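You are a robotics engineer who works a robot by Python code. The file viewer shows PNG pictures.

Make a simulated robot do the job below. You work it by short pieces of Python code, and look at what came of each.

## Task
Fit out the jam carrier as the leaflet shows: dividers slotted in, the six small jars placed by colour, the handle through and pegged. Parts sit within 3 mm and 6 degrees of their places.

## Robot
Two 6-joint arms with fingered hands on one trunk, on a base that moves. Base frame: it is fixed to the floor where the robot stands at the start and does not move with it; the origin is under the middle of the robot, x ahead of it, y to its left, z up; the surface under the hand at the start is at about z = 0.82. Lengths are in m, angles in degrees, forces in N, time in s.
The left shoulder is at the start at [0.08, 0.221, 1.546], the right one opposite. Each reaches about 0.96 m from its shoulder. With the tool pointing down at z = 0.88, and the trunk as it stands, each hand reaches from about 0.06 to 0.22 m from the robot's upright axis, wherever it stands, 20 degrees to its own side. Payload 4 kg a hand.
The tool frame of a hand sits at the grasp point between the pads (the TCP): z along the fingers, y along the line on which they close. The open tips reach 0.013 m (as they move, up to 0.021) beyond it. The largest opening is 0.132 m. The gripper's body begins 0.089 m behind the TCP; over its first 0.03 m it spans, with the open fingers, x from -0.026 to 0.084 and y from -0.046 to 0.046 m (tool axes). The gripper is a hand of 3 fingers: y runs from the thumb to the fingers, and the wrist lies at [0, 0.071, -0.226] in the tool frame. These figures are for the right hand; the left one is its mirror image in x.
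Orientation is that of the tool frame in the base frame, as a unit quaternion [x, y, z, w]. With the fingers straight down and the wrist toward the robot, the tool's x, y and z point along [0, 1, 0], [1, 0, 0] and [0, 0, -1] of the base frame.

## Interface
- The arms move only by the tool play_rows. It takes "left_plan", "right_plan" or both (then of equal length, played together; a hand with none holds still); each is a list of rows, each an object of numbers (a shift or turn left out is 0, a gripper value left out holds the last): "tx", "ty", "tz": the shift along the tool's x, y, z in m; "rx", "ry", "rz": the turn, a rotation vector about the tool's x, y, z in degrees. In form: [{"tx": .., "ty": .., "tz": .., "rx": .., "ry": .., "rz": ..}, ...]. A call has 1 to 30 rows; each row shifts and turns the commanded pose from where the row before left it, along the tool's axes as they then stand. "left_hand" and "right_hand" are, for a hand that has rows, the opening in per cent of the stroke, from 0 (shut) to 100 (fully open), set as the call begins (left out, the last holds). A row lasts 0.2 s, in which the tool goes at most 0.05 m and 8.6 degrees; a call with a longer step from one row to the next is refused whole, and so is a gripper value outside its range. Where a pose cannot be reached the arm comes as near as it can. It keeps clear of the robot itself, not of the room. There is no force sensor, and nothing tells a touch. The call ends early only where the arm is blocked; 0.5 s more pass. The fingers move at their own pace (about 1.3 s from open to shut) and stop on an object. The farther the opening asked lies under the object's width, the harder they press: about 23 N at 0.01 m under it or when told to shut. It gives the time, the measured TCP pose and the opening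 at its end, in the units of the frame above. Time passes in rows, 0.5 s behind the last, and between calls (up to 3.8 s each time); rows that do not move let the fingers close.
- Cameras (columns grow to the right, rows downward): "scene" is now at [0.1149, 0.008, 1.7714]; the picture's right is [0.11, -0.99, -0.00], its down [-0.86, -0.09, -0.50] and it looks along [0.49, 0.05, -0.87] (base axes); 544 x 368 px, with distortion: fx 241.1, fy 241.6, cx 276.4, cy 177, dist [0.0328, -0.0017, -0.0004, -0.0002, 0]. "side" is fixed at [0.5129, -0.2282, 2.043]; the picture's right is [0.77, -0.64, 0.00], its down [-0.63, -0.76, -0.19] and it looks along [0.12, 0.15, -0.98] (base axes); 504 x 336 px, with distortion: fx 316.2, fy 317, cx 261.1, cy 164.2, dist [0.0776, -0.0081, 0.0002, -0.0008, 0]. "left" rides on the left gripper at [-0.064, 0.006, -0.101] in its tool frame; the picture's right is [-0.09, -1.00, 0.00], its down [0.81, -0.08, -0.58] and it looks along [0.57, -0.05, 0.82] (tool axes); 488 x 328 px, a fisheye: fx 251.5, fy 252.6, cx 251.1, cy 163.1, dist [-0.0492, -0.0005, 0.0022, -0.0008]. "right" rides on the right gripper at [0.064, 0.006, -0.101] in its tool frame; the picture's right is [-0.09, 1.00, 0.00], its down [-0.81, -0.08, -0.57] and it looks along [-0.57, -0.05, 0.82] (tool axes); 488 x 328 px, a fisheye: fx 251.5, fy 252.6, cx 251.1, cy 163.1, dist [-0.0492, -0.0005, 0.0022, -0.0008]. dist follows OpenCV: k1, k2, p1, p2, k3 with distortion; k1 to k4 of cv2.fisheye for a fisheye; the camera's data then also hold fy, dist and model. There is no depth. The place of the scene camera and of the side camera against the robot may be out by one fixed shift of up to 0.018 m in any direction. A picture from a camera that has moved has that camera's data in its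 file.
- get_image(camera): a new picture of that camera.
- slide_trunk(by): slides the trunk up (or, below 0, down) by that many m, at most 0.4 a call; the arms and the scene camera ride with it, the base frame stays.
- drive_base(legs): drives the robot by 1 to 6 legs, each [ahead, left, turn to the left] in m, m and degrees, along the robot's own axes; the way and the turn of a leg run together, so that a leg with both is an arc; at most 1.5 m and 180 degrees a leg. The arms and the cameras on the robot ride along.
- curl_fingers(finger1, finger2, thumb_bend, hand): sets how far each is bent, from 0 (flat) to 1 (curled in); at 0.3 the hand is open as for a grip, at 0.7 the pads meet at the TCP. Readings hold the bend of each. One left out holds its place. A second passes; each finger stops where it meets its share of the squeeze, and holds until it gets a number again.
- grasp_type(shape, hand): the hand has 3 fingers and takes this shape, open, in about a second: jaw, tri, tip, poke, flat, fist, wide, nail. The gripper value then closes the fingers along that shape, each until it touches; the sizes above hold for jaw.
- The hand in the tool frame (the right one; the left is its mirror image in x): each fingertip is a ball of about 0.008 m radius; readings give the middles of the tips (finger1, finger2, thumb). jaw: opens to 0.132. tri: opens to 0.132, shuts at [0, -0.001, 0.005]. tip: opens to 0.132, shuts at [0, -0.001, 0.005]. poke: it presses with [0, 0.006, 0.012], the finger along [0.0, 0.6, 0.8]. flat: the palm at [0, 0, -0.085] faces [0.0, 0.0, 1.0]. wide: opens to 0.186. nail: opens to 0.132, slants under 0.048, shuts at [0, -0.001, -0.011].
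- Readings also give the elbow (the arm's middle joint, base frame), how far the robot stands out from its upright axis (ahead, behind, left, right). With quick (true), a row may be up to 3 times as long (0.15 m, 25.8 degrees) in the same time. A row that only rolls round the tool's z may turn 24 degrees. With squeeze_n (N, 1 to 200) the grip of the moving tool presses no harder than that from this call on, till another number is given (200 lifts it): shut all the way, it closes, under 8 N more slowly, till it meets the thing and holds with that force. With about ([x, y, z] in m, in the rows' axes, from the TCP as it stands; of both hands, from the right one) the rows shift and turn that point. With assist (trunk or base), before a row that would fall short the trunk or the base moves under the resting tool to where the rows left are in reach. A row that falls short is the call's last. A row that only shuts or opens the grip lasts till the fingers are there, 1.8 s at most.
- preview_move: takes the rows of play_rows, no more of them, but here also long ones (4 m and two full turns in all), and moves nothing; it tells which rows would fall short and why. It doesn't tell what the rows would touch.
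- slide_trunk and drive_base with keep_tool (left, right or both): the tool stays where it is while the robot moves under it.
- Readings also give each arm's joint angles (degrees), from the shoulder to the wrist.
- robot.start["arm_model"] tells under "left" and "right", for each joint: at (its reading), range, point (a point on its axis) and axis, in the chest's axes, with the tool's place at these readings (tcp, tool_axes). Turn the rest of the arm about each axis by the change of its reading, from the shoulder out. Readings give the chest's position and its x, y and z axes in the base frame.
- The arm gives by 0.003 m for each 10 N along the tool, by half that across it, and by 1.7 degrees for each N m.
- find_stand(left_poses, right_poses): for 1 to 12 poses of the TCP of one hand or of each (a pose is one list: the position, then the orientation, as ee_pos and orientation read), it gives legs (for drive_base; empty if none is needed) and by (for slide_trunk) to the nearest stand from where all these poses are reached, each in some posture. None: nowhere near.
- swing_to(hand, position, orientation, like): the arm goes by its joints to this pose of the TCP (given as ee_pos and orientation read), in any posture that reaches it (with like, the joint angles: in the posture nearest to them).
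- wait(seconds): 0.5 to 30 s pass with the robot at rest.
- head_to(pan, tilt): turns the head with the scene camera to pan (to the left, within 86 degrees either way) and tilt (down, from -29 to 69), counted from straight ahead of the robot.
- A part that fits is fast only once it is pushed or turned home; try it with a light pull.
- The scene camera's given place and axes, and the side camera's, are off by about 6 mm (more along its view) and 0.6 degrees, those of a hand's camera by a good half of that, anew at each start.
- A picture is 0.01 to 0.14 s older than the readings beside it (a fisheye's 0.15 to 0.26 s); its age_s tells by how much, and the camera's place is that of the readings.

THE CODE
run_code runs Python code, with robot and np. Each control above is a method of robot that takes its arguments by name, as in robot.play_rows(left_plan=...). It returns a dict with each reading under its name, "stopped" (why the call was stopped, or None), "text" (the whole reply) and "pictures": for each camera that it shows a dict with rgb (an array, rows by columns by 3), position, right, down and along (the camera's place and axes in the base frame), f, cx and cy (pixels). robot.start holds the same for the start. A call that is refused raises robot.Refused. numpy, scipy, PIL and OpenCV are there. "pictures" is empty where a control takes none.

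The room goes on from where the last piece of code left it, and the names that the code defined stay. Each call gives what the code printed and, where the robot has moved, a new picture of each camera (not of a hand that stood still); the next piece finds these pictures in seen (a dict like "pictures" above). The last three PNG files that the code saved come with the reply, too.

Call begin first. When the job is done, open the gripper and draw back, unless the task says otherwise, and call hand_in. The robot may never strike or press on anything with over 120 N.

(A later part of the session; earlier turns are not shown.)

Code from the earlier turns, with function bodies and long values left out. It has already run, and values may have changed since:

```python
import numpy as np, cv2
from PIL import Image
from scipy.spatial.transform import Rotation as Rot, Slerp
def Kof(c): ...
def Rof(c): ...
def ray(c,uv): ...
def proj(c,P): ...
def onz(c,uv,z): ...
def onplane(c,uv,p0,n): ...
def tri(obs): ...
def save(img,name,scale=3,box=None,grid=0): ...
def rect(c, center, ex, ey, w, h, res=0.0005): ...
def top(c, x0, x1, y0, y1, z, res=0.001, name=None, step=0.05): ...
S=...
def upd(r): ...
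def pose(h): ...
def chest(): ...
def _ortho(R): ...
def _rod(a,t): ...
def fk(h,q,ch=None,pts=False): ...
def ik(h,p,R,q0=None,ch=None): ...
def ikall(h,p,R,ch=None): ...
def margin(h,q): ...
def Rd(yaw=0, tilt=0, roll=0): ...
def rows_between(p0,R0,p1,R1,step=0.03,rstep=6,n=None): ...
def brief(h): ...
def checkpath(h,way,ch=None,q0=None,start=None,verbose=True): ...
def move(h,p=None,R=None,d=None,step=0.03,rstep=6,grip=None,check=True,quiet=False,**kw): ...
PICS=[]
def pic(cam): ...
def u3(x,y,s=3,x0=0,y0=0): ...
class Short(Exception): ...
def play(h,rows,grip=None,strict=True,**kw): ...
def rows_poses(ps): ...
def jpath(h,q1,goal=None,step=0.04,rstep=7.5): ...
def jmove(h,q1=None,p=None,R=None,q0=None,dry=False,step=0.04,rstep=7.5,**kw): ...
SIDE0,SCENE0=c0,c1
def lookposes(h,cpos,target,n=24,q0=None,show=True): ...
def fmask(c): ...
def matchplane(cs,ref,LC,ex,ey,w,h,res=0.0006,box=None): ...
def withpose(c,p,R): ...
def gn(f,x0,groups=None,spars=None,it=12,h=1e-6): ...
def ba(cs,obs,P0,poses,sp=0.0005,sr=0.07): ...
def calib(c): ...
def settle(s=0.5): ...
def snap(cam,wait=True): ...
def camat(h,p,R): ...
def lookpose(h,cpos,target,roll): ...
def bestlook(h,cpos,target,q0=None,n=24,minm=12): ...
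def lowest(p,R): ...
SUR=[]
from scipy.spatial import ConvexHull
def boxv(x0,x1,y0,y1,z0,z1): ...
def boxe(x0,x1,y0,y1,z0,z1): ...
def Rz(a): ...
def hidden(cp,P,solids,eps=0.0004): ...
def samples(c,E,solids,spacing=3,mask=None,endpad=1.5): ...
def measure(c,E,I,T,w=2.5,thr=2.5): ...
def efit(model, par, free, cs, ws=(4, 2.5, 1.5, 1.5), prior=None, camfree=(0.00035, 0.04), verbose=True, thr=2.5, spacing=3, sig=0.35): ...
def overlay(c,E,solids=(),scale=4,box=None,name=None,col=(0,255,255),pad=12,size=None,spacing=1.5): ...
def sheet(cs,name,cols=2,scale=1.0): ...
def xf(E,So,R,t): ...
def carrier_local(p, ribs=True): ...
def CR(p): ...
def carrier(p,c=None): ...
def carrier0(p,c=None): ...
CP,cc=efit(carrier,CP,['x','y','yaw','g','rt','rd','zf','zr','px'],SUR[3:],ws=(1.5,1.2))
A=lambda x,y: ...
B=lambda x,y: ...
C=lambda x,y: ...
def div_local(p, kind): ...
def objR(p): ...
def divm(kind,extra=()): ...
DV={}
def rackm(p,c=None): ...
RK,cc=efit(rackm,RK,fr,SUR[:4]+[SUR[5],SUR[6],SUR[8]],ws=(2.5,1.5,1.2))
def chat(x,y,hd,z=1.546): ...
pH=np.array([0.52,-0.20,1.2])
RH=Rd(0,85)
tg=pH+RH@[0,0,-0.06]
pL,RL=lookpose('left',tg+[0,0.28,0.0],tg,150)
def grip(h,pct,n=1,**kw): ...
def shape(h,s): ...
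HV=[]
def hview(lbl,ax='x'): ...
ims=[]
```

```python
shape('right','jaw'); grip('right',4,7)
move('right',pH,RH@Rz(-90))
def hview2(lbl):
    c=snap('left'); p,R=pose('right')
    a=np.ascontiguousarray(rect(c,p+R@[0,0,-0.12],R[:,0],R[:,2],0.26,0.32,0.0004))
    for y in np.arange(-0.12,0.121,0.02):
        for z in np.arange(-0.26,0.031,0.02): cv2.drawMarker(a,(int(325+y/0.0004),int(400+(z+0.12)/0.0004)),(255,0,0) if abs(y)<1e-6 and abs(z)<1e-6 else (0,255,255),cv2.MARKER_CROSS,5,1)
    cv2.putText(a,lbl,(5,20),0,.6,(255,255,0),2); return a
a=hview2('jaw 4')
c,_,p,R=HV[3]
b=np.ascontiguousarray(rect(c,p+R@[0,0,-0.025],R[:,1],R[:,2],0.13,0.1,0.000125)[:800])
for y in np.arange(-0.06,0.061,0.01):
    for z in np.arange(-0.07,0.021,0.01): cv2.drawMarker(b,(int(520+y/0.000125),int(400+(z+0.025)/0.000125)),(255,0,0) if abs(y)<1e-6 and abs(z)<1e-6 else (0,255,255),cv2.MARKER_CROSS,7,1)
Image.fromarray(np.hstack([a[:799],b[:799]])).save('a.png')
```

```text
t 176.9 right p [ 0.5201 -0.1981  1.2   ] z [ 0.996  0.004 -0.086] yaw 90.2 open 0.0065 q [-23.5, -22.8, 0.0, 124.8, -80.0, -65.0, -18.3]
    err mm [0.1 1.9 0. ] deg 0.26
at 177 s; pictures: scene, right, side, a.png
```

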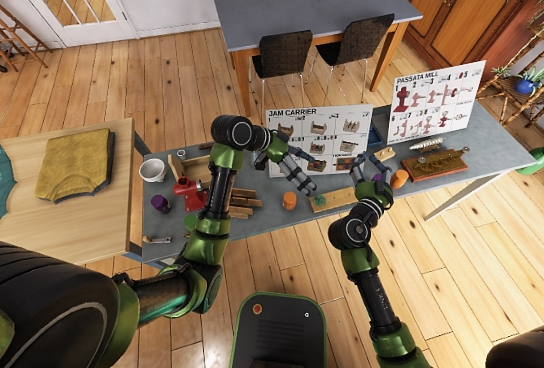

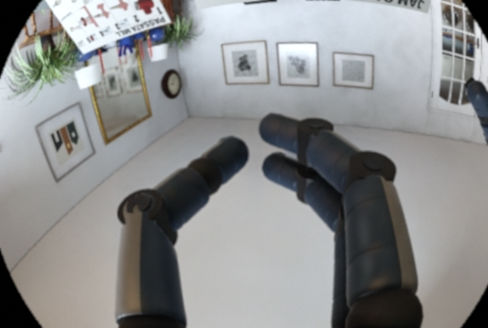

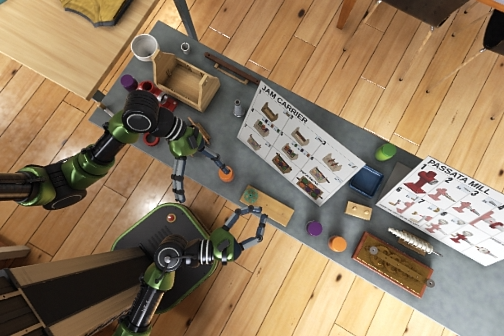

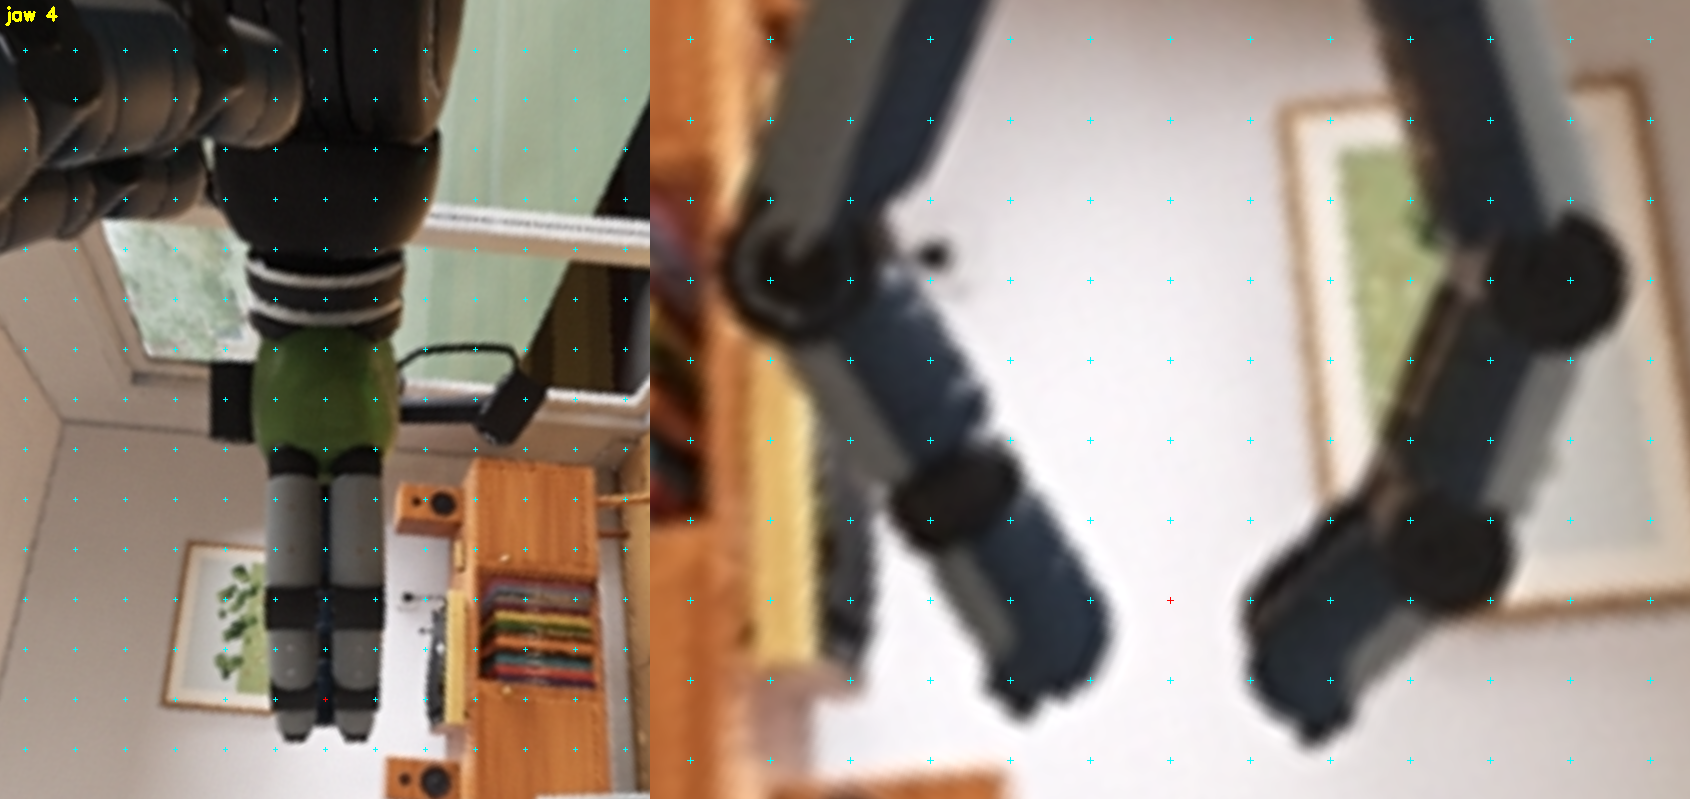

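```python
c=SUR[6]; save(SUR[6],'a.png',5,(0,150,330,328),10)
save(SUR[5],'b.png',5,(100,215,488,328),10)
sheet([save(SUR[0],None,6,(370,15,470,115),10),save(SUR[1],None,6,(325,5,425,105),10)],'c.png')
```

```text
at 177 s; pictures: a.png, b.png, c.png
```

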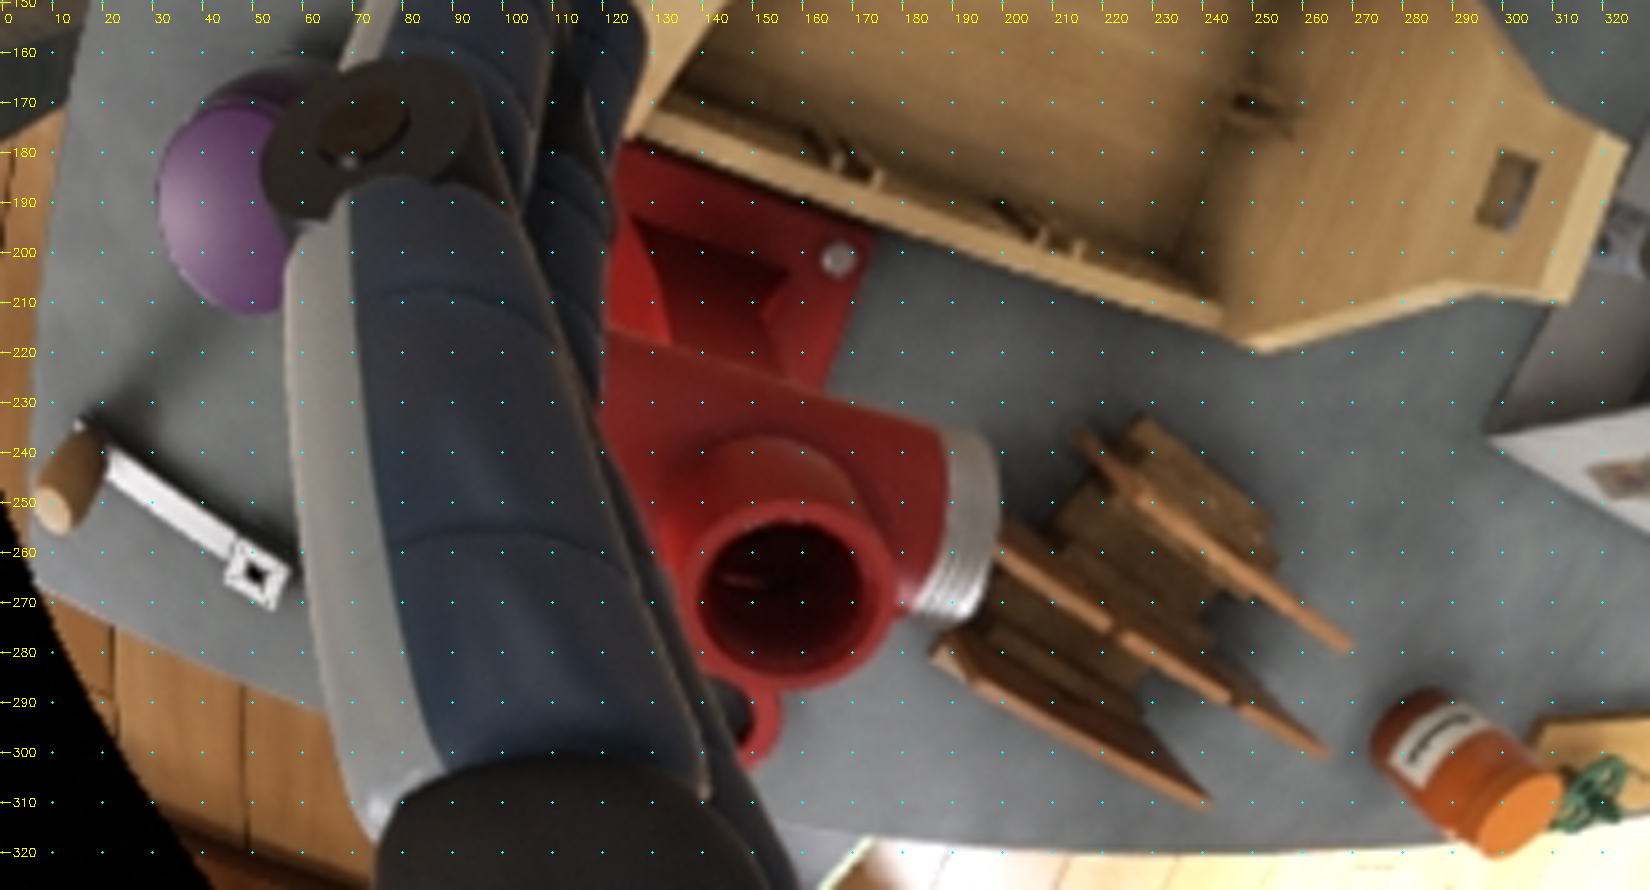

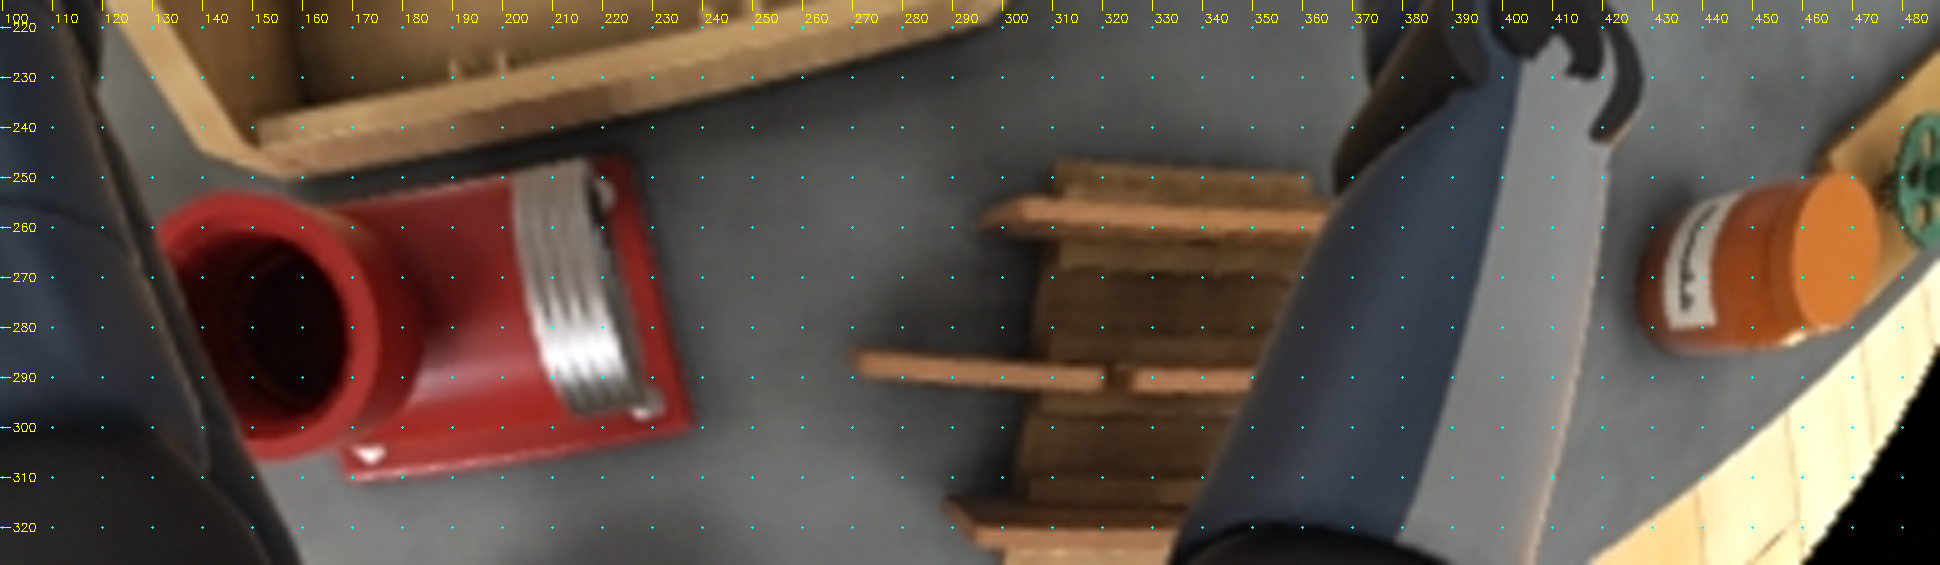

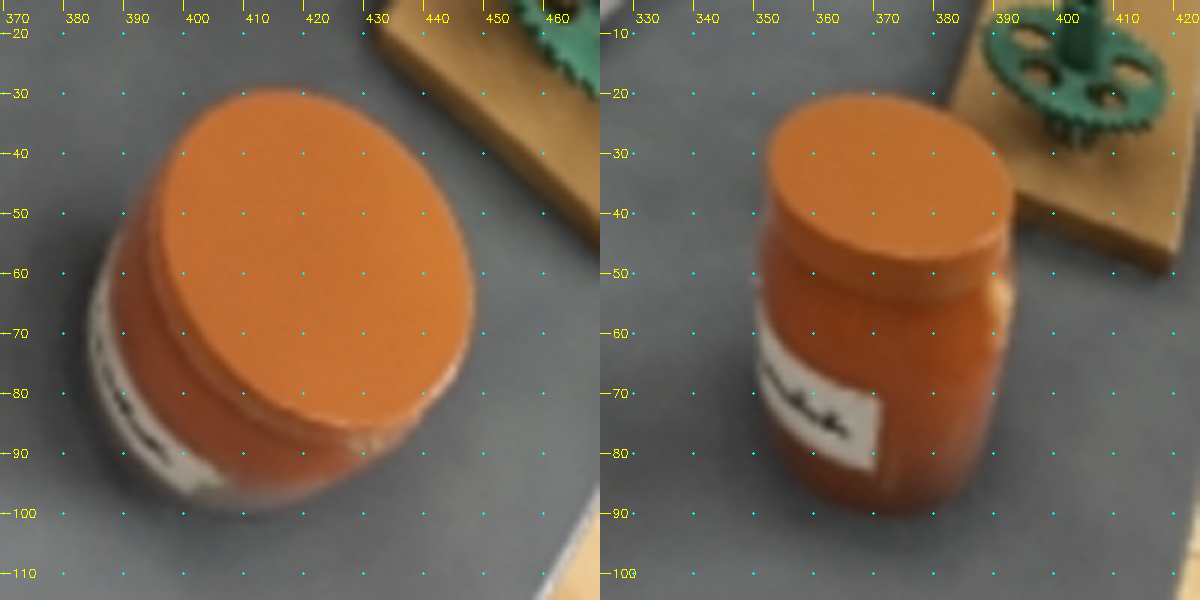

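```python
lib9=r'''
def circ(cx,cy,z,r,n=20):
    a=np.arange(n+1)*2*np.pi/n; r=r*(1+(np.pi/n)**2/3); P=np.c_[cx+r*np.cos(a),cy+r*np.sin(a),np.full(n+1,z)]
    return [(P[i],P[i+1]) for i in range(n)]
def cylv(cx,cy,z0,z1,r,n=16):
    a=np.arange(n)*2*np.pi/n; return np.vstack([np.c_[cx+r*np.cos(a),cy+r*np.sin(a),np.full(n,z)] for z in(z0,z1)])
def jarm(extra=(),body=True):
    def m(p,c):
        R=Rot.from_euler('xy',[p.get('r_x',0),p.get('r_y',0)],degrees=True).as_matrix(); t=np.array([p['x'],p['y'],p['z']])
        E=circ(0,0,0,p['rl'],16); So=[cylv(0,0,-0.012,0,p['rl']-0.0003),cylv(0,0,-p['H']+0.004,-0.024,p['rb']-0.0005)]
        if body:
            cl=R.T@(np.array(c['position'])-t); d=np.hypot(cl[0],cl[1])
            if d>p['rb']*1.3:
                a0=np.arctan2(cl[1],cl[0]); da=np.arccos(p['rb']/d)
            else: a0=0; da=0
            for s in(-1,1):
                x,y=p['rb']*np.cos(a0+s*da),p['rb']*np.sin(a0+s*da); E.append((np.array([x,y,-p['H']+0.008]),np.array([x,y,-0.028 if da else -p['H']+0.0081])))
        E,So=xf(E,So,R,t); return E,So+list(extra)
    m.percam=True
    return m
'''
open('lib9.py','w').write(lib9); exec(lib9)
P_,e=tri([(SUR[0],(422,57.5)),(SUR[1],(372.5,34))]); print(P_,e)
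J=dict(x=P_[0],y=P_[1],z=P_[2],rl=0.024,rb=0.0265,H=P_[2]-0.822)
J,cc=efit(jarm(),J,['x','y','z','rl','rb'],[SUR[i] for i in(0,1,2,6)],ws=(3,2,1.5))
sheet([overlay(c,*jarm()(J,c),size=(400,400)) for c in cc],'a.png',4)
print('mill top',tri([(SUR[6],(156.5,269)),(SUR[5],(151,279)),(SUR[8],(183,310))]))
for z in(0.94,0.95,0.96): print(z,onz(SUR[5],(213,247),z),onz(SUR[5],(222,297),z),onz(SUR[6],(195,237),z))
print('purpleA',onz(SUR[8],(146,268),J['z']),onz(SIDE0,(126.5,80.3),J['z']),'greenA',onz(SUR[8],(226,310),J['z']),onz(SIDE0,(136,120.5),J['z']),'orangeA',onz(SIDE0,(225.3,172.7),J['z']))
```

```text
[0.5249 0.0095 0.8999] [0.4397023437550572, 0.3159810443390469]
n 105 med px 0.10 x=0.5248(0.0003) y=0.0081(0.0006) z=0.9010(0.0008) rl=0.0245(0.0002) rb=0.0266(0.0002)
mill top (array([0.5076, 0.3984, 0.992 ]), [1.1181249417173362, 0.9115626768791352, 0.4429757531793421])
0.94 [0.5458 0.3646 0.94  ] [0.5005 0.3506 0.94  ] [0.5457 0.3594 0.94  ]
0.95 [0.5449 0.3631 0.95  ] [0.5016 0.3496 0.95  ] [0.5471 0.3651 0.95  ]
0.96 [0.5439 0.3615 0.96  ] [0.5026 0.3486 0.96  ] [0.5485 0.3708 0.96  ]
purpleA [0.4681 0.5087 0.901 ] [0.4688 0.5207 0.901 ] greenA [0.4116 0.3661 0.901 ] [0.4024 0.3693 0.901 ] orangeA [0.5348 0.0032 0.901 ]
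at 177 s; pictures: a.png
```

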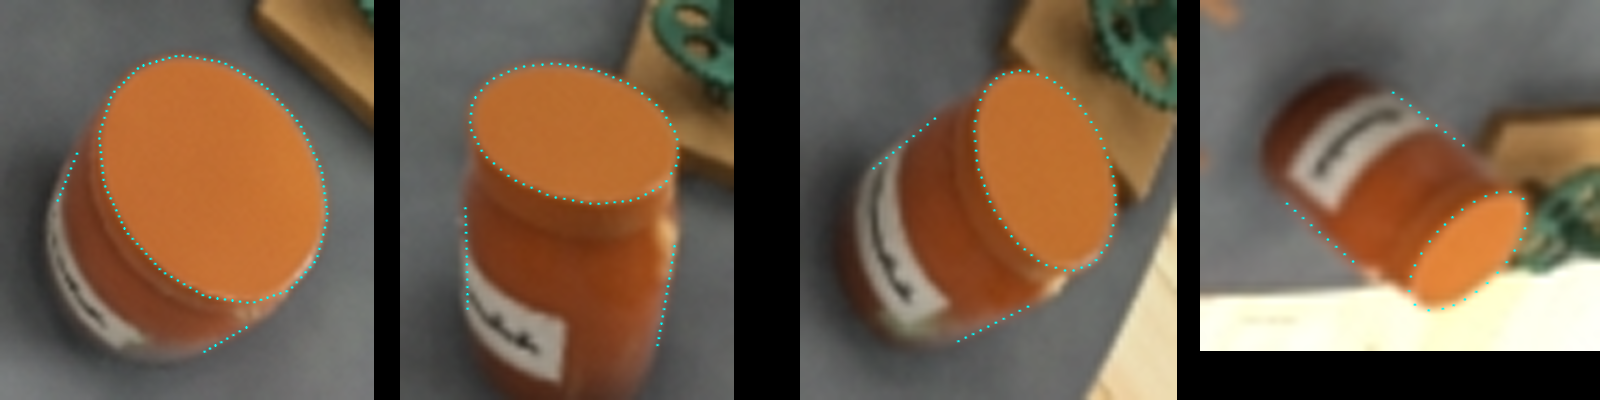

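```python
lib10=r'''
ZT=0.822
def hull(v): return np.unique(ConvexHull(np.array(v,float)).equations.round(7),axis=0)
def obox(c,yaw,hx,hy,z0,z1): return boxv(-hx,hx,-hy,hy,z0,z1)@Rz(yaw-90).T+[c[0],c[1],0]
def C2W(u,v,z,p=None):
    p=p or CP; return CR(p)@np.array([u,v,z],float)+[p['x'],p['y'],0]
def W2C(P,p=None):
    p=p or CP; return (np.array(P)-[p['x'],p['y'],0])@CR(p)
ENV={}
def setenv(k,*vs): ENV[k]=[hull(v) for v in vs]
def setcarrier(): setenv('carrier',*(carrier0(CP)[1]+[obox([CP['x'],CP['y']],CP['yaw'],0.1,0.068,ZT,0.83)]))
FK_=dict(op=[0,0.005,0.015,0.0555,0.0728,0.132],
 f=[[0.040,-0.037,0.024,-0.005],[0.043,-0.038,0.028,-0.005],[0.047,-0.039,0.033,-0.006],[0.058,-0.044,0.051,-0.009],[0.061,-0.045,0.057,-0.009],[0.061,-0.046,0.073,-0.013]],
 t=[[0.040,-0.039,0.019,-0.012],[0.043,-0.04,0.022,-0.012],[0.047,-0.042,0.027,-0.013],[0.058,-0.047,0.043,-0.015],[0.060,-0.048,0.050,-0.016],[0.060,-0.048,0.068,-0.016]])
def handspheres(h,op):
    m=1 if h=='right' else -1; P=[];r=[];nm=[]
    f=[np.interp(op,FK_['op'],np.array(FK_['f'])[:,i]) for i in range(4)]; t=[np.interp(op,FK_['op'],np.array(FK_['t'])[:,i]) for i in range(4)]
    def chain(pts,rad,name,n=3):
        pts=np.array(pts,float)
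        for a,b in zip(pts[:-1],pts[1:]):
            for s in np.arange(n)/n: P.append(a+(b-a)*s); r.append(rad); nm.append(name)
        P.append(pts[-1]); r.append(rad); nm.append(name)
    for x in(-0.012,0.012):
        chain([[x,0.031,-0.088],[x,f[0],f[1]],[x,f[2],f[3]]],0.009,'finger'); chain([[x,f[2],f[3]],[x,op/2+0.008,0.005]],0.008,'ftip')
    chain([[0,-0.029,-0.088],[0,-t[0],t[1]],[0,-t[2],t[3]]],0.010,'thumb'); chain([[0,-t[2],t[3]],[0,-op/2-0.009,0.004]],0.008,'ttip')
    chain([[0,-0.016,-0.118],[0,0.016,-0.118]],0.032,'palm',2); chain([[0,0.01,-0.14],[0,0.045,-0.18]],0.033,'wrist',2); chain([[0,0.06,-0.205],[0,0.071,-0.226]],0.048,'wrist',1)
    chain([[m*0.035,0.006,-0.112],[m*0.06,0.006,-0.112]],0.007,'cam'); chain([[m*0.069,0.006,-0.111],[m*0.078,0.006,-0.124]],0.013,'cam',1); chain([[-m*0.032,-0.02,-0.118],[-m*0.032,0.0,-0.118]],0.018,'box',1)
    return np.array(P),np.array(r),nm
def armspheres(h,q,ch=None):
    _,_,J_=fk(h,q,ch,pts=True); P=[];r=[]
    for a,b,rad in((J_[1],J_[3],0.07),(J_[3],J_[4],0.07),(J_[4],J_[5],0.052),(J_[5],J_[6],0.055)):
        for s in np.linspace(0,1,5): P.append(a+(b-a)*s); r.append(rad)
    return np.array(P),np.array(r),['arm']*len(r)
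def allspheres(h,p,R,op,q=None,ch=None,held=None):
    P,r,nm=handspheres(h,op)
    if held is not None: P=np.vstack([P,held[0]]); r=np.r_[r,held[1]]; nm=nm+['held']*len(held[1])
    P=P@R.T+p
    if q is not None:
        a,b,c=armspheres(h,q,ch); P=np.vstack([P,a]); r=np.r_[r,b]; nm=nm+c
    return P,r,nm
def clear(h,p,R,op=None,q=None,ch=None,held=None,skip=(),other=True):
    op=S[h+'_opening'] if op is None else op
    P,r,nm=allspheres(h,np.array(p,float),R,op,q,ch,held); out={}
    for k,hs in ENV.items():
        if k in skip: continue
        d=np.min([(P@e[:,:3].T+e[:,3]).max(1) for e in hs],0)-r; i=d.argmin(); out[k]=(float(d[i]),nm[i])
    if other and ch is None:
        o='left' if h=='right' else 'right'; P2,r2,n2=allspheres(o,*pose(o),S[o+'_opening'],S[o+'_joint angles'],None,HELD.get(o))
        d=np.linalg.norm(P[:,None]-P2[None],axis=2)-r[:,None]-r2[None]; i,j=np.unravel_index(d.argmin(),d.shape); out['other']=(float(d[i,j]),nm[i]+'/'+n2[j])
    return out
HELD={}
def worst(o,n=3): return ' '.join('%s:%s %.0f'%(k,v[1],v[0]*1000) for k,v in sorted(o.items(),key=lambda kv:kv[1][0])[:n])
def sweep(h,ps,op=None,skip=(),q0=None,ch=None,held='auto'):
    q=np.array(S[h+'_joint angles'] if q0 is None else q0,float); o={}; mm=999; em=0
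    held=HELD.get(h) if isinstance(held,str) else held
    for p,R in ps:
        q,e=ik(h,p,R,q,ch); mm=min(mm,margin(h,q)); em=max(em,e)
        for k,v in clear(h,p,R,op,q,ch,held,skip).items():
            if k not in o or v[0]<o[k][0]: o[k]=v
    return o,mm,em,q
def line(p0,R0,p1,R1,step=0.015,rstep=5):
    p0=np.array(p0,float);p1=np.array(p1,float); rv=Rot.from_matrix(R0.T@R1).as_rotvec()
    n=max(1,int(np.ceil(max(np.linalg.norm(p1-p0)/step,np.degrees(np.linalg.norm(rv))/rstep))))
    return [(p0+(p1-p0)*i/n,R0@Rot.from_rotvec(rv*i/n).as_matrix()) for i in range(n+1)]
def test(h,way,op=None,skip=(),q0=None,ch=None,held='auto',start=None):
    cur=start if start is not None else pose(h); q=q0
    for p,R in way:
        o,mm,em,q=sweep(h,line(*cur,p,R),op,skip,q,ch,held); cur=(p,R)
        print('  ',np.round(p,3),'q',q.round(0),'m %.0f'%mm,('ERR %.0f'%em if em>2 else ''),worst(o))
    return q
def go(h,p=None,R=None,d=None,minc=0.02,skip=(),joint=None,step=0.03,rstep=6,dry=False,quiet=False,**kw):
    p0,R0=pose(h); p=np.array(p,float) if p is not None else p0+(np.array(d,float) if d is not None else 0); R=R0 if R is None else R
    if joint is not None:
        q1,e=ik(h,p,R,None if joint is True else joint)
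        if e>1: raise RuntimeError('no ik %s'%q1.round(0))
        ps,rows=jpath(h,q1,(p,R),step,rstep)
    else: ps=line(p0,R0,p,R); rows=rows_between(p0,R0,p,R,step,rstep)
    o,mm,em,q=sweep(h,ps,None,skip)
    msg='q %s m %.0f err %.0f | %s'%(q.round(0),mm,em,worst(o))
    if dry: print('DRY',msg); return
    if em>3 or min(v[0] for v in o.values())<minc: raise RuntimeError('refused by my model: '+msg)
    r=play(h,rows,**kw)
    if not quiet: p2,R2=pose(h); print(h,'t %.0f'%S['t'],p2,'err',((p2-p)*1000).round(1),'%.1f deg'%np.degrees(Rot.from_matrix(R2.T@R).magnitude()),msg)
    return r
'''
open('lib10.py','w').write(lib10); exec(lib10)
setcarrier()
setenv('table',obox([0.80,-0.29],20.7,1.05,0.25,ZT-0.04,ZT))
setenv('mill',obox([0.507,0.398],20.7,0.05,0.026,0.92,0.974),cylv(0.5076,0.398,0.95,0.993,0.025),obox([0.515,0.39],20.7,0.045,0.042,ZT,0.835),obox([0.512,0.392],20.7,0.03,0.022,ZT,0.93))
JARS={'pA':(0.468,0.51),'gA':(0.41,0.366),'oA':(0.525,0.008),'pB':(0.645,-0.35),'oB':(0.675,-0.435),'gB':(1.03,-0.305)}
for k,(x,y) in JARS.items(): setenv(k,cylv(x,y,ZT,0.902,0.0275))
setenv('bowl',cylv(0.603,0.59,ZT,0.91,0.06)); setenv('cone',cylv(0.733,0.18,ZT,0.925,0.024)); setenv('spout',cylv(0.733,0.52,ZT,0.865,0.02)); setenv('ring',cylv(0.405,0.305,ZT,0.845,0.032))
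setenv('leaflet',[[0.655,0.11,ZT],[0.725,-0.32,ZT],[0.80,0.135,1.098],[0.872,-0.296,1.098],[0.82,0.14,1.098],[0.89,-0.293,1.098],[0.85,0.14,ZT],[0.92,-0.29,ZT]])
setenv('leaflet2',[[0.895,-0.43,ZT],[1.03,-0.385,1.105],[1.09,-0.365,ZT],[1.04,-0.85,ZT],[1.17,-0.81,1.105],[1.23,-0.79,ZT]])
for k in('far','long','near'):
    DV[k]=dict(x=RK['x_'+k],y=RK['y_'+k],z=RK['z'],yaw=RK['yaw_'+k],l=RK['l_long'] if k=='long' else RK['l'],t=0.0025,h=0.054,nw=0.0033,nd=0.027,px=0.0315,r_x=0,r_y=0)
    setenv('d_'+k,obox([DV[k]['x'],DV[k]['y']],DV[k]['yaw'],DV[k]['l'],0.0025,ZT,DV[k]['z']))
setenv('rack',obox([0.5104,0.2107],-1.57,0.04,0.058,ZT,0.848))
setenv('handle',obox([0.817,0.332],20.6,0.13,0.01,ZT,0.848))
# draw the model over the side picture
a=save(snap('side'),None,3); cS=PICS[-1]
from scipy.spatial import HalfspaceIntersection
from scipy.optimize import linprog
def verts(e):
    r=linprog([0,0,0,-1],A_ub=np.c_[e[:,:3],np.ones(len(e))],b_ub=-e[:,3],bounds=[(None,None)]*4); return HalfspaceIntersection(e,r.x[:3]).intersections
for k,hs in ENV.items():
    for e in hs:
        uv=(proj(cS,verts(e))+.5)*3; cv2.polylines(a,[cv2.convexHull(uv.astype(np.int32))],True,(0,255,255),1)
Image.fromarray(a).save('a.png')
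for uu,vv,zz in((0.08,-0.49,1.5),(0.08,-0.52,1.5),(0.12,-0.50,1.5)):
    b=C2W(uu,vv,0); ch=chat(b[0],b[1],20.7,zz); print(b)
    d=DV['long']; pg=np.array([d['x'],d['y'],0.879]); Rg=Rd(178.4); Rp=Rd(200.7)
    test('right',[(pg,Rg),(pg+[0,0,0.12],Rg),(C2W(0.07,-0.09,1.06),Rd(190)),(C2W(0,0,1.06),Rd(180)),(C2W(0,0,0.94),Rd(180)),(C2W(0,0,0.94),Rp),(C2W(0,0,0.883),Rp)],op=0.012,ch=ch,q0=[-30,0,0,90,30,-70,-120],start=(pg+[0,0,0.1],Rg),skip=('d_long',))
```

```text
[0.2079 0.1425 0.    ]
   [0.51  0.211 0.879] q [ -51.  -18.    0.  110.  -38.  -81. -104.] m 21  d_near:finger -3 d_far:thumb 2 rack:ftip 18
   [0.51  0.211 0.999] q [ -51.  -16.    0.  128.  -38.  -97. -117.] m 18  d_near:finger -3 d_far:thumb 2 rack:ftip 18
   [0.578 0.293 1.06 ] q [ -44.    2.    0.  122.  -32.  -97. -137.] m 18  carrier:ttip 57 mill:ftip 62 d_far:ftip 106
   [0.638 0.391 1.06 ] q [ -43.   19.    0.   99.  -35.  -96. -127.] m 18  carrier:ftip 59 mill:ftip 59 bowl:ftip 137
   [0.638 0.391 0.94 ] q [ -43.   15.    0.   84.  -36.  -81. -116.] m 19  mill:finger 38 carrier:cam 50 d_far:finger 101
   [0.638 0.391 0.94 ] q [ -41.   12.    0.   88.  -27.  -70. -136.] m 34  mill:finger 38 carrier:cam 50 d_far:finger 88
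   [0.638 0.391 0.883] q [ -41.   12.    0.   79.  -29.  -62. -132.] m 36  carrier:cam 6 mill:arm 20 table:ftip 48
[0.1798 0.1318 0.    ]
   [0.51  0.211 0.879] q [ -46.  -15.    0.  107.  -37.  -78. -108.] m 23  d_near:finger -3 d_far:thumb 2 rack:ftip 18
   [0.51  0.211 0.999] q [ -46.  -13.    0.  126.  -37.  -95. -121.] m 20  d_near:finger -3 d_far:thumb 2 rack:ftip 18
   [0.578 0.293 1.06 ] q [ -41.    5.    0.  118.  -30.  -95. -139.] m 20  carrier:ttip 57 mill:ftip 62 d_far:ftip 106
   [0.638 0.391 1.06 ] q [ -41.   22.    0.   94.  -34.  -94. -128.] m 20  carrier:ftip 59 mill:ftip 59 bowl:ftip 137
   [0.638 0.391 0.94 ] q [ -41.   19.    0.   79.  -35.  -78. -117.] m 21  mill:finger 38 carrier:cam 50 d_far:finger 101
   [0.638 0.391 0.94 ] q [ -39.   15.    0.   83.  -26.  -68. -138.] m 34  mill:finger 38 carrier:cam 50 d_far:finger 88
   [0.638 0.391 0.883] q [ -39.   16.    0.   73.  -28.  -59. -133.] m 34  carrier:cam 6 mill:arm 20 table:ftip 48
[0.2127 0.1015 0.    ]
   [0.51  0.211 0.879] q [ -54.  -12.    0.  105.  -39.  -84. -102.] m 18  d_near:finger -3 d_far:thumb 2 rack:ftip 18
   [0.51  0.211 0.999] q [ -54.  -10.    0.  123.  -39. -100. -115.] m 15  d_near:finger -3 d_far:thumb 2 rack:ftip 18
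   [0.578 0.293 1.06 ] q [ -47.    7.    0.  116.  -33.  -97. -134.] m 15  carrier:ttip 57 mill:ftip 62 d_far:ftip 106
   [0.638 0.391 1.06 ] q [ -46.   24.    0.   91.  -36.  -95. -124.] m 18  carrier:ftip 59 mill:ftip 59 bowl:ftip 137
   [0.638 0.391 0.94 ] q [ -46.   21.    0.   76.  -37.  -80. -113.] m 20  mill:finger 38 carrier:cam 50 d_far:finger 101
   [0.638 0.391 0.94 ] q [ -44.   17.    0.   81.  -28.  -70. -133.] m 35  mill:finger 38 carrier:cam 50 d_far:finger 88
   [0.638 0.391 0.883] q [ -44.   18.    0.   71.  -30.  -61. -128.] m 39  carrier:cam 6 mill:arm 20 table:ftip 48
at 178 s; pictures: scene, side, a.png
```

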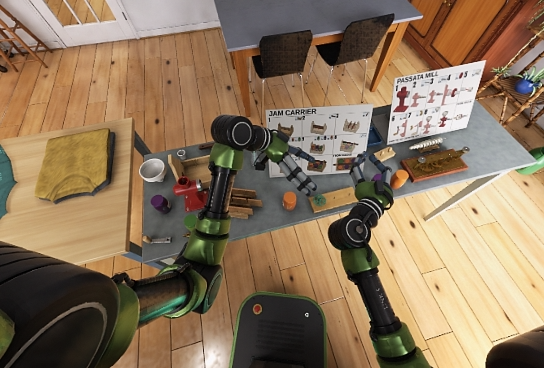

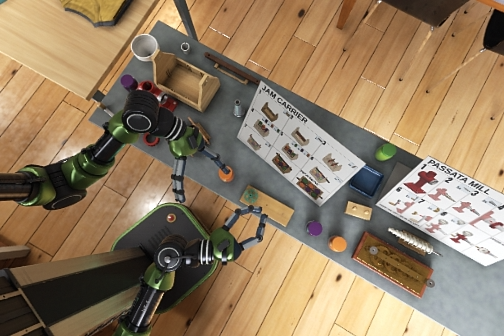

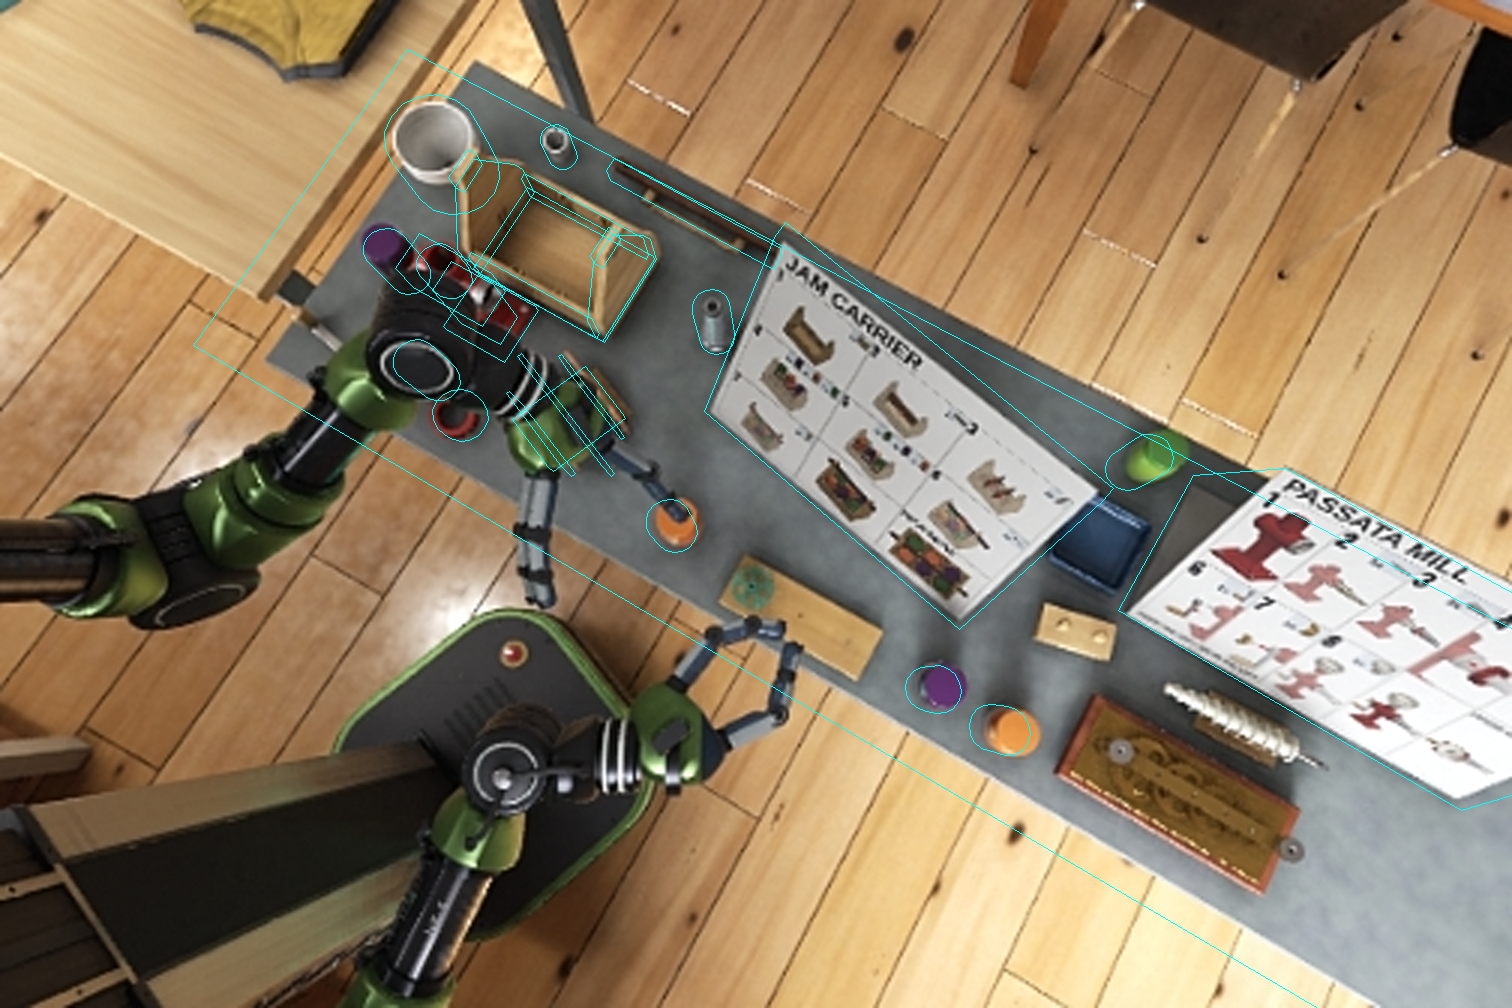

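```python
setenv('table',obox(C2W(0.80,-0.06,0),20.7,1.06,0.26,ZT-0.04,ZT))
JARS.update(gB=(1.042,-0.312),oB=(0.674,-0.442),pB=(0.645,-0.354))
for k,(x,y) in JARS.items(): setenv(k,cylv(x,y,ZT,0.902,0.0275))
def goq(h,q,**kw):
    p,R=fk(h,np.array(q,float)); return go(h,p,R,joint=np.array(q,float),**kw)
goq('left',[25,-10,0,135,10,-95,0],step=0.04,rstep=7.5)
goq('right',[-25,-8,0,130,-37,-97,-121],step=0.04,rstep=7.5)
print(S['text'])
```

```text
left t 183 [0.5096 0.3806 1.192 ] err [-1.1  1.2 -3.2] 0.3 deg q [ 25. -10.   0. 135.  10. -95.  -0.] m 12 err 0 | other:ftip/wrist 68 mill:ttip 123 carrier:ttip 128
right t 187 [ 0.4198 -0.133   1.0988] err [ 0.2 -0.2 -0.1] 0.3 deg q [ -25.   -8.    0.  130.  -37.  -97. -121.] m 17 err 0 | oA:ftip 179 pB:ttip 202 d_long:finger 218
t: 186.7
left_ee_pos: [0.5097, 0.3807, 1.1919]
left_orientation: [0.437, 0.689, 0.434, 0.383]
left_opening: 0.1317
left_shape: jaw
left_bend: [0.3, 0.3, 0.3]
left_fingertips: [[-0.0119, 0.0737, 0.0054], [0.0122, 0.0743, 0.0049], [-0.0001, -0.0745, 0.0039]]
left_joint angles: [25.7, -11.0, 0.0, 135.5, 10.6, -94.5, -0.4]
left_elbow: [0.0505, 0.2048, 1.1724]
right_ee_pos: [0.4198, -0.133, 1.0988]
right_orientation: [-0.386, 0.92, 0.003, 0.062]
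right_opening: 0.0065
right_shape: jaw
right_bend: [0.68, 0.68, 0.68]
right_fingertips: [[0.012, 0.011, 0.0054], [-0.0114, 0.0107, 0.0048], [-0.0002, -0.0119, 0.0041]]
right_joint angles: [-25.4, -8.5, 0.0, 130.9, -37.5, -97.4, -121.0]
right_elbow: [0.0663, -0.2282, 1.1704]
right joints allow a turn about the tool's z of: [20.0, -50.0]
trunk travel left (down, up): [-0.798, 0.042]
robot x, y, heading: [-0.0009, 0.0017, -0.0]
stands out: [0.549, 0.29, 0.422, 0.316]
chest position: [0.0023, 0.0001, 1.5465]
chest axes: [[1.0, 0.0, -0.0013], [0.0, 1.0, -0.0004], [0.0013, 0.0004, 1.0]]
head pan, tilt: [6.0, 60.0]
at 187 s; pictures: scene, right, left, side
```

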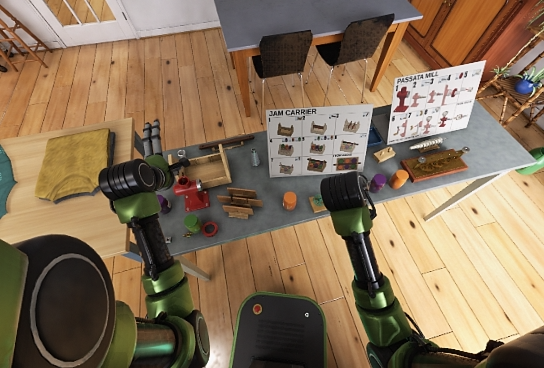

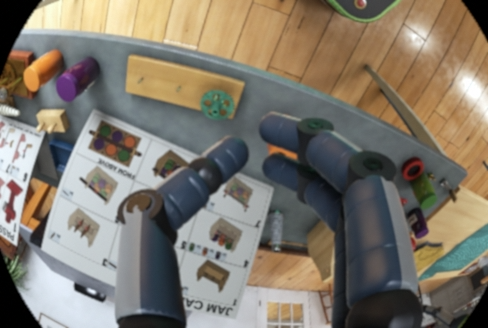

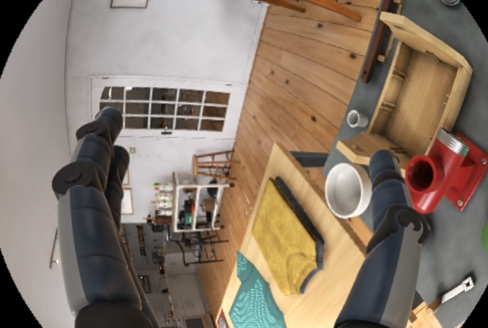

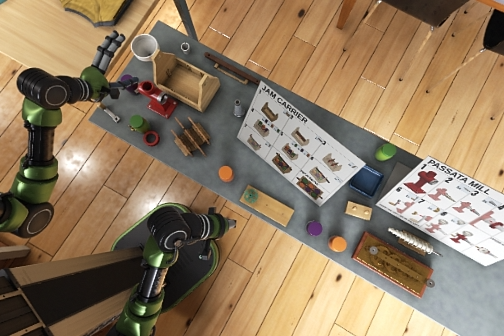

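```python
print('leg foot',onz(SCENE0,u3(625,838),0),onz(SCENE0,u3(617,826),0),'other leg',onz(SCENE0,u3(550,826),0))
c=snap('right'); print(onz(c,(367,67),0))
print('right leg',onz(SCENE0,(425,220),0))
for z in (0.15,0.2,0.25,0.3):
    print(z,[onz(SCENE0,u3(*a),z)[:2].round(3) for a in((770,874),(720,915),(697,1040),(930,888),(975,935),(978,1040),(760,1075))], onz(SIDE0,u3(505,608),z)[:2])
```

```text
leg foot [0.2838 0.4929 0.    ] [ 0.3066  0.5173 -0.    ] other leg [0.2918 0.6681 0.    ]
[0.2864 0.509  0.    ]
right leg [ 0.8684 -1.0479  0.    ]
0.15 [array([0.233, 0.144]), array([0.152, 0.231]), array([-0.048,  0.236]), array([ 0.242, -0.179]), array([ 0.171, -0.268]), array([ 0.006, -0.274]), array([-0.086,  0.114])] [0.1797 0.2321]
0.2 [array([0.229, 0.14 ]), array([0.15 , 0.224]), array([-0.043,  0.229]), array([ 0.238, -0.173]), array([ 0.169, -0.26 ]), array([ 0.009, -0.265]), array([-0.08,  0.11])] [0.1885 0.2199]
0.25 [array([0.225, 0.135]), array([0.149, 0.217]), array([-0.038,  0.222]), array([ 0.234, -0.167]), array([ 0.167, -0.251]), array([ 0.013, -0.256]), array([-0.074,  0.107])] [0.1973 0.2078]
0.3 [array([0.222, 0.131]), array([0.148, 0.21 ]), array([-0.033,  0.215]), array([ 0.23 , -0.162]), array([ 0.165, -0.243]), array([ 0.016, -0.247]), array([-0.068,  0.104])] [0.2061 0.1956]
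at 187 s; pictures: scene, side
```

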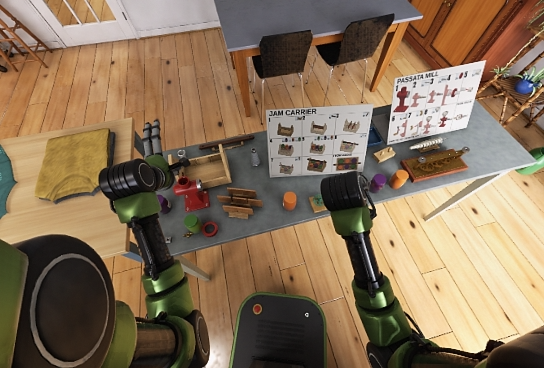

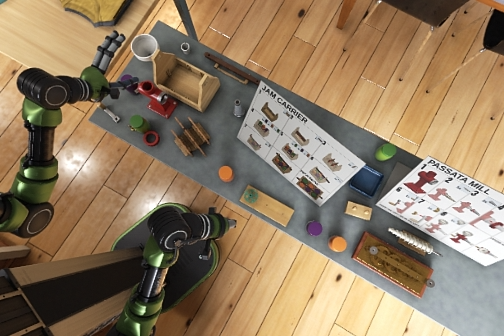

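```python
def drive_to(x,y,hd,turn_first=False,**kw):
    x0,y0,h0=S['robot x, y, heading']; dh=(hd-h0+180)%360-180
    d=Rz(hd if turn_first else h0).T@[x-x0,y-y0,0]
    legs=[[float(d[0]),float(d[1]),0.]] if np.hypot(d[0],d[1])>0.003 else []
    if abs(dh)>0.5: legs=[[0,0,float(dh)]]+legs if turn_first else legs+[[0,0,float(dh)]]
    r=upd(robot.drive_base(legs=legs,**kw)); odd(r); print('base',S['robot x, y, heading'],'chest',S['chest position']); return r
def odd(r):
    o=[l for l in r['text'].split('\n') if not l.startswith(('t:','left_','right_','trunk travel','robot x','stands out','chest','head pan')) and 'joints allow' not in l]
    if o: print('NOTE:',o)
def trunk_to(z,**kw):
    r=upd(robot.slide_trunk(by=float(z-S['chest position'][2]),**kw)); odd(r); print('chest',S['chest position']); return r
drive_to(0.145,0.08,28)
trunk_to(1.51)
brief('left'); brief('right')
print(worst(clear('right',*pose('right'),q=S['right_joint angles'])))
```

```text
base [0.1469, 0.0803, 28.0] chest [0.1463, 0.0789, 1.5456]
chest [0.1458, 0.0793, 1.5102]
t 191.5 left p [0.4177 0.6531 1.1573] z [ 0.678  0.656 -0.33 ] yaw 69.8 open 0.1317 q [25.7, -11.0, 0.0, 135.6, 10.7, -94.5, -0.4]
t 191.5 right p [0.5782 0.1573 1.0636] z [ 0.076  0.101 -0.992] yaw 163.1 open 0.0065 q [-25.4, -8.5, 0.0, 131.0, -37.5, -97.4, -120.9]
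carrier:ttip 97 cone:ttip 127 oA:ftip 147
at 191 s; pictures: scene, right, left, side
```

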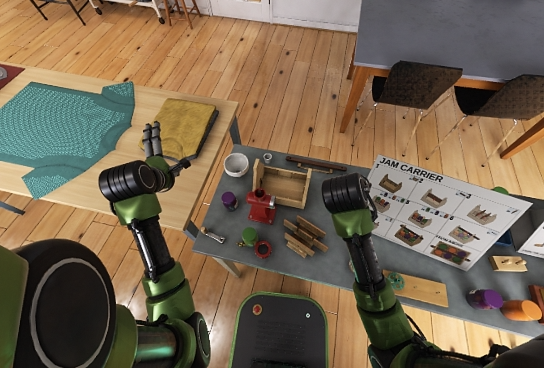

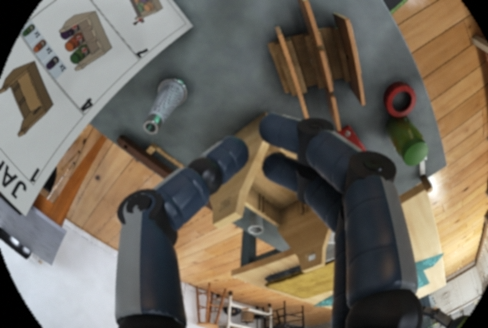

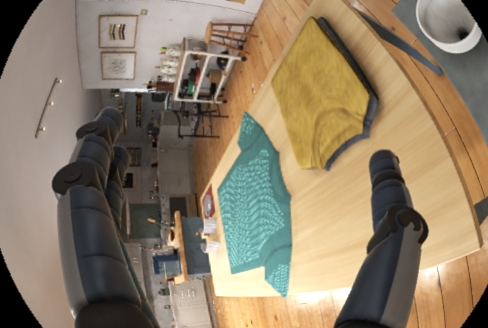

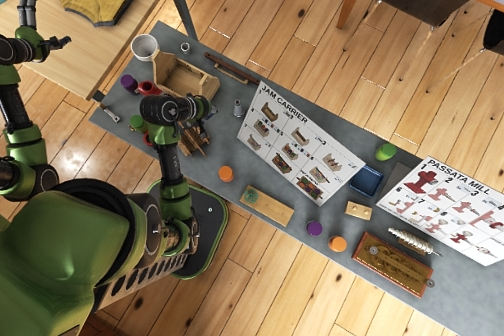

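```python
lib11=r'''
def handmask(c,pad=0.0025):
    H,W=c['rgb'].shape[:2]; m=np.full((H,W),255,np.uint8); St=c['S']; cp=np.array(c['position'])
    for h in('left','right'):
        if h==c['cam']: p,R=c['tool']
        else: p,R=np.array(St[h+'_ee_pos']),Rot.from_quat(St[h+'_orientation']).as_matrix()
        P,r,nm=handspheres(h,St[h+'_opening']); P=P@R.T+p
        if h!=c['cam']:
            a,b,n2=armspheres(h,St[h+'_joint angles'],(np.array(St['chest position']),_ortho(np.array(St['chest axes']).T))); P=np.vstack([P,a]); r=np.r_[r,b]; nm=nm+n2
        prev=None
        for i in range(len(P)):
            if h==c['cam'] and nm[i] in('cam','box','palm','wrist'): prev=None; continue
            d=P[i]-cp; D=np.linalg.norm(d); rr=r[i]+pad
            if D<=rr*1.05 or d@np.array(c['along'])/D<0.1: prev=None; continue
            d/=D; e1=np.cross(d,[0.3,0.5,0.81]); e1/=np.linalg.norm(e1); e2=np.cross(d,e1); a=np.arange(14)*2*np.pi/14; tn=np.tan(np.arcsin(rr/D))
            uv=np.clip(proj(c,cp+d+tn*(np.cos(a)[:,None]*e1+np.sin(a)[:,None]*e2)),-2000,2000)
            pts=uv if prev is None or prev[1]!=nm[i] or np.linalg.norm(P[i]-P[i-1])>0.1 else np.vstack([uv,prev[0]])
            cv2.fillConvexPoly(m,cv2.convexHull(pts.round().astype(np.int32)),0); prev=(uv,nm[i])
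    return m
def snap(cam,wait=True):
    if wait: settle()
    c=pic(cam); c['S']=dict(S)
    if cam in('left','right'): c=calib(c); PICS[-1]=c
    c['mask']=handmask(c); return c
def showmask(c):
    a=np.array(c['rgb']).copy(); cn,_=cv2.findContours(255-c['mask'],cv2.RETR_LIST,cv2.CHAIN_APPROX_NONE); cv2.drawContours(a,cn,-1,(255,0,255),1); return dict(c,rgb=a)
def grip(h,pct,n=1,**kw): return play(h,[dict(tx=0)]*n,grip=pct,**kw)
def shape(h,s): return upd(robot.grasp_type(shape=s,hand=h))
'''
open('lib11.py','w').write(lib11); exec(lib11)
d=DV['long']; pg=np.array([d['x'],d['y'],0.879]); Rg=Rd(180+d['yaw'])
grip('right',40)
go('right',pg+[0,0,0.13],Rg); c1=snap('right')
go('right',pg+[0,0,0.06],Rg); c2=snap('right')
RK2,cc=efit(rackm,RK,[a+'_'+k for k in DV for a in('x','y','yaw')],[c1,c2],ws=(4,2,1.5))
print({k:round(RK2[k]-RK[k],4) for k in RK if RK2[k]!=RK[k]})
sheet([overlay(showmask(c),*rackm(RK2),size=(800,540),box=(0,0,488,328)) for c in cc],'a.png')
```

```text
right t 194 [0.5106 0.209  1.0101] err [ 0.2 -1.7  1.1] 0.3 deg q [ -39.   -7.    0.  121.  -37.  -95. -121.] m 17 err 0 | carrier:thumb 84 mill:finger 85 cone:ttip 112
right t 196 [0.5108 0.211  0.9393] err [0.4 0.3 0.3] 0.3 deg q [ -39.   -9.    0.  111.  -37.  -85. -114.] m 20 err 0 | d_long:ftip 46 d_near:ftip 46 d_far:ttip 47
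n 690 med px 0.19 x_far=0.5511(0.0003) y_far=0.2090(0.0004) yaw_far=-1.63(0.09) x_long=0.5108(0.0003) y_long=0.2100(0.0004) yaw_long=-1.58(0.06) x_near=0.4708(0.0003) y_near=0.2116(0.0004) yaw_near=-1.56(0.10)
{'x_far': 0.0007, 'y_far': -0.0007, 'yaw_far': -0.0463, 'x_long': 0.0004, 'y_long': -0.0007, 'yaw_long': -0.0101, 'x_near': 0.0006, 'y_near': -0.0003, 'yaw_near': -0.0117}
at 196 s; pictures: scene, right, side, a.png
```

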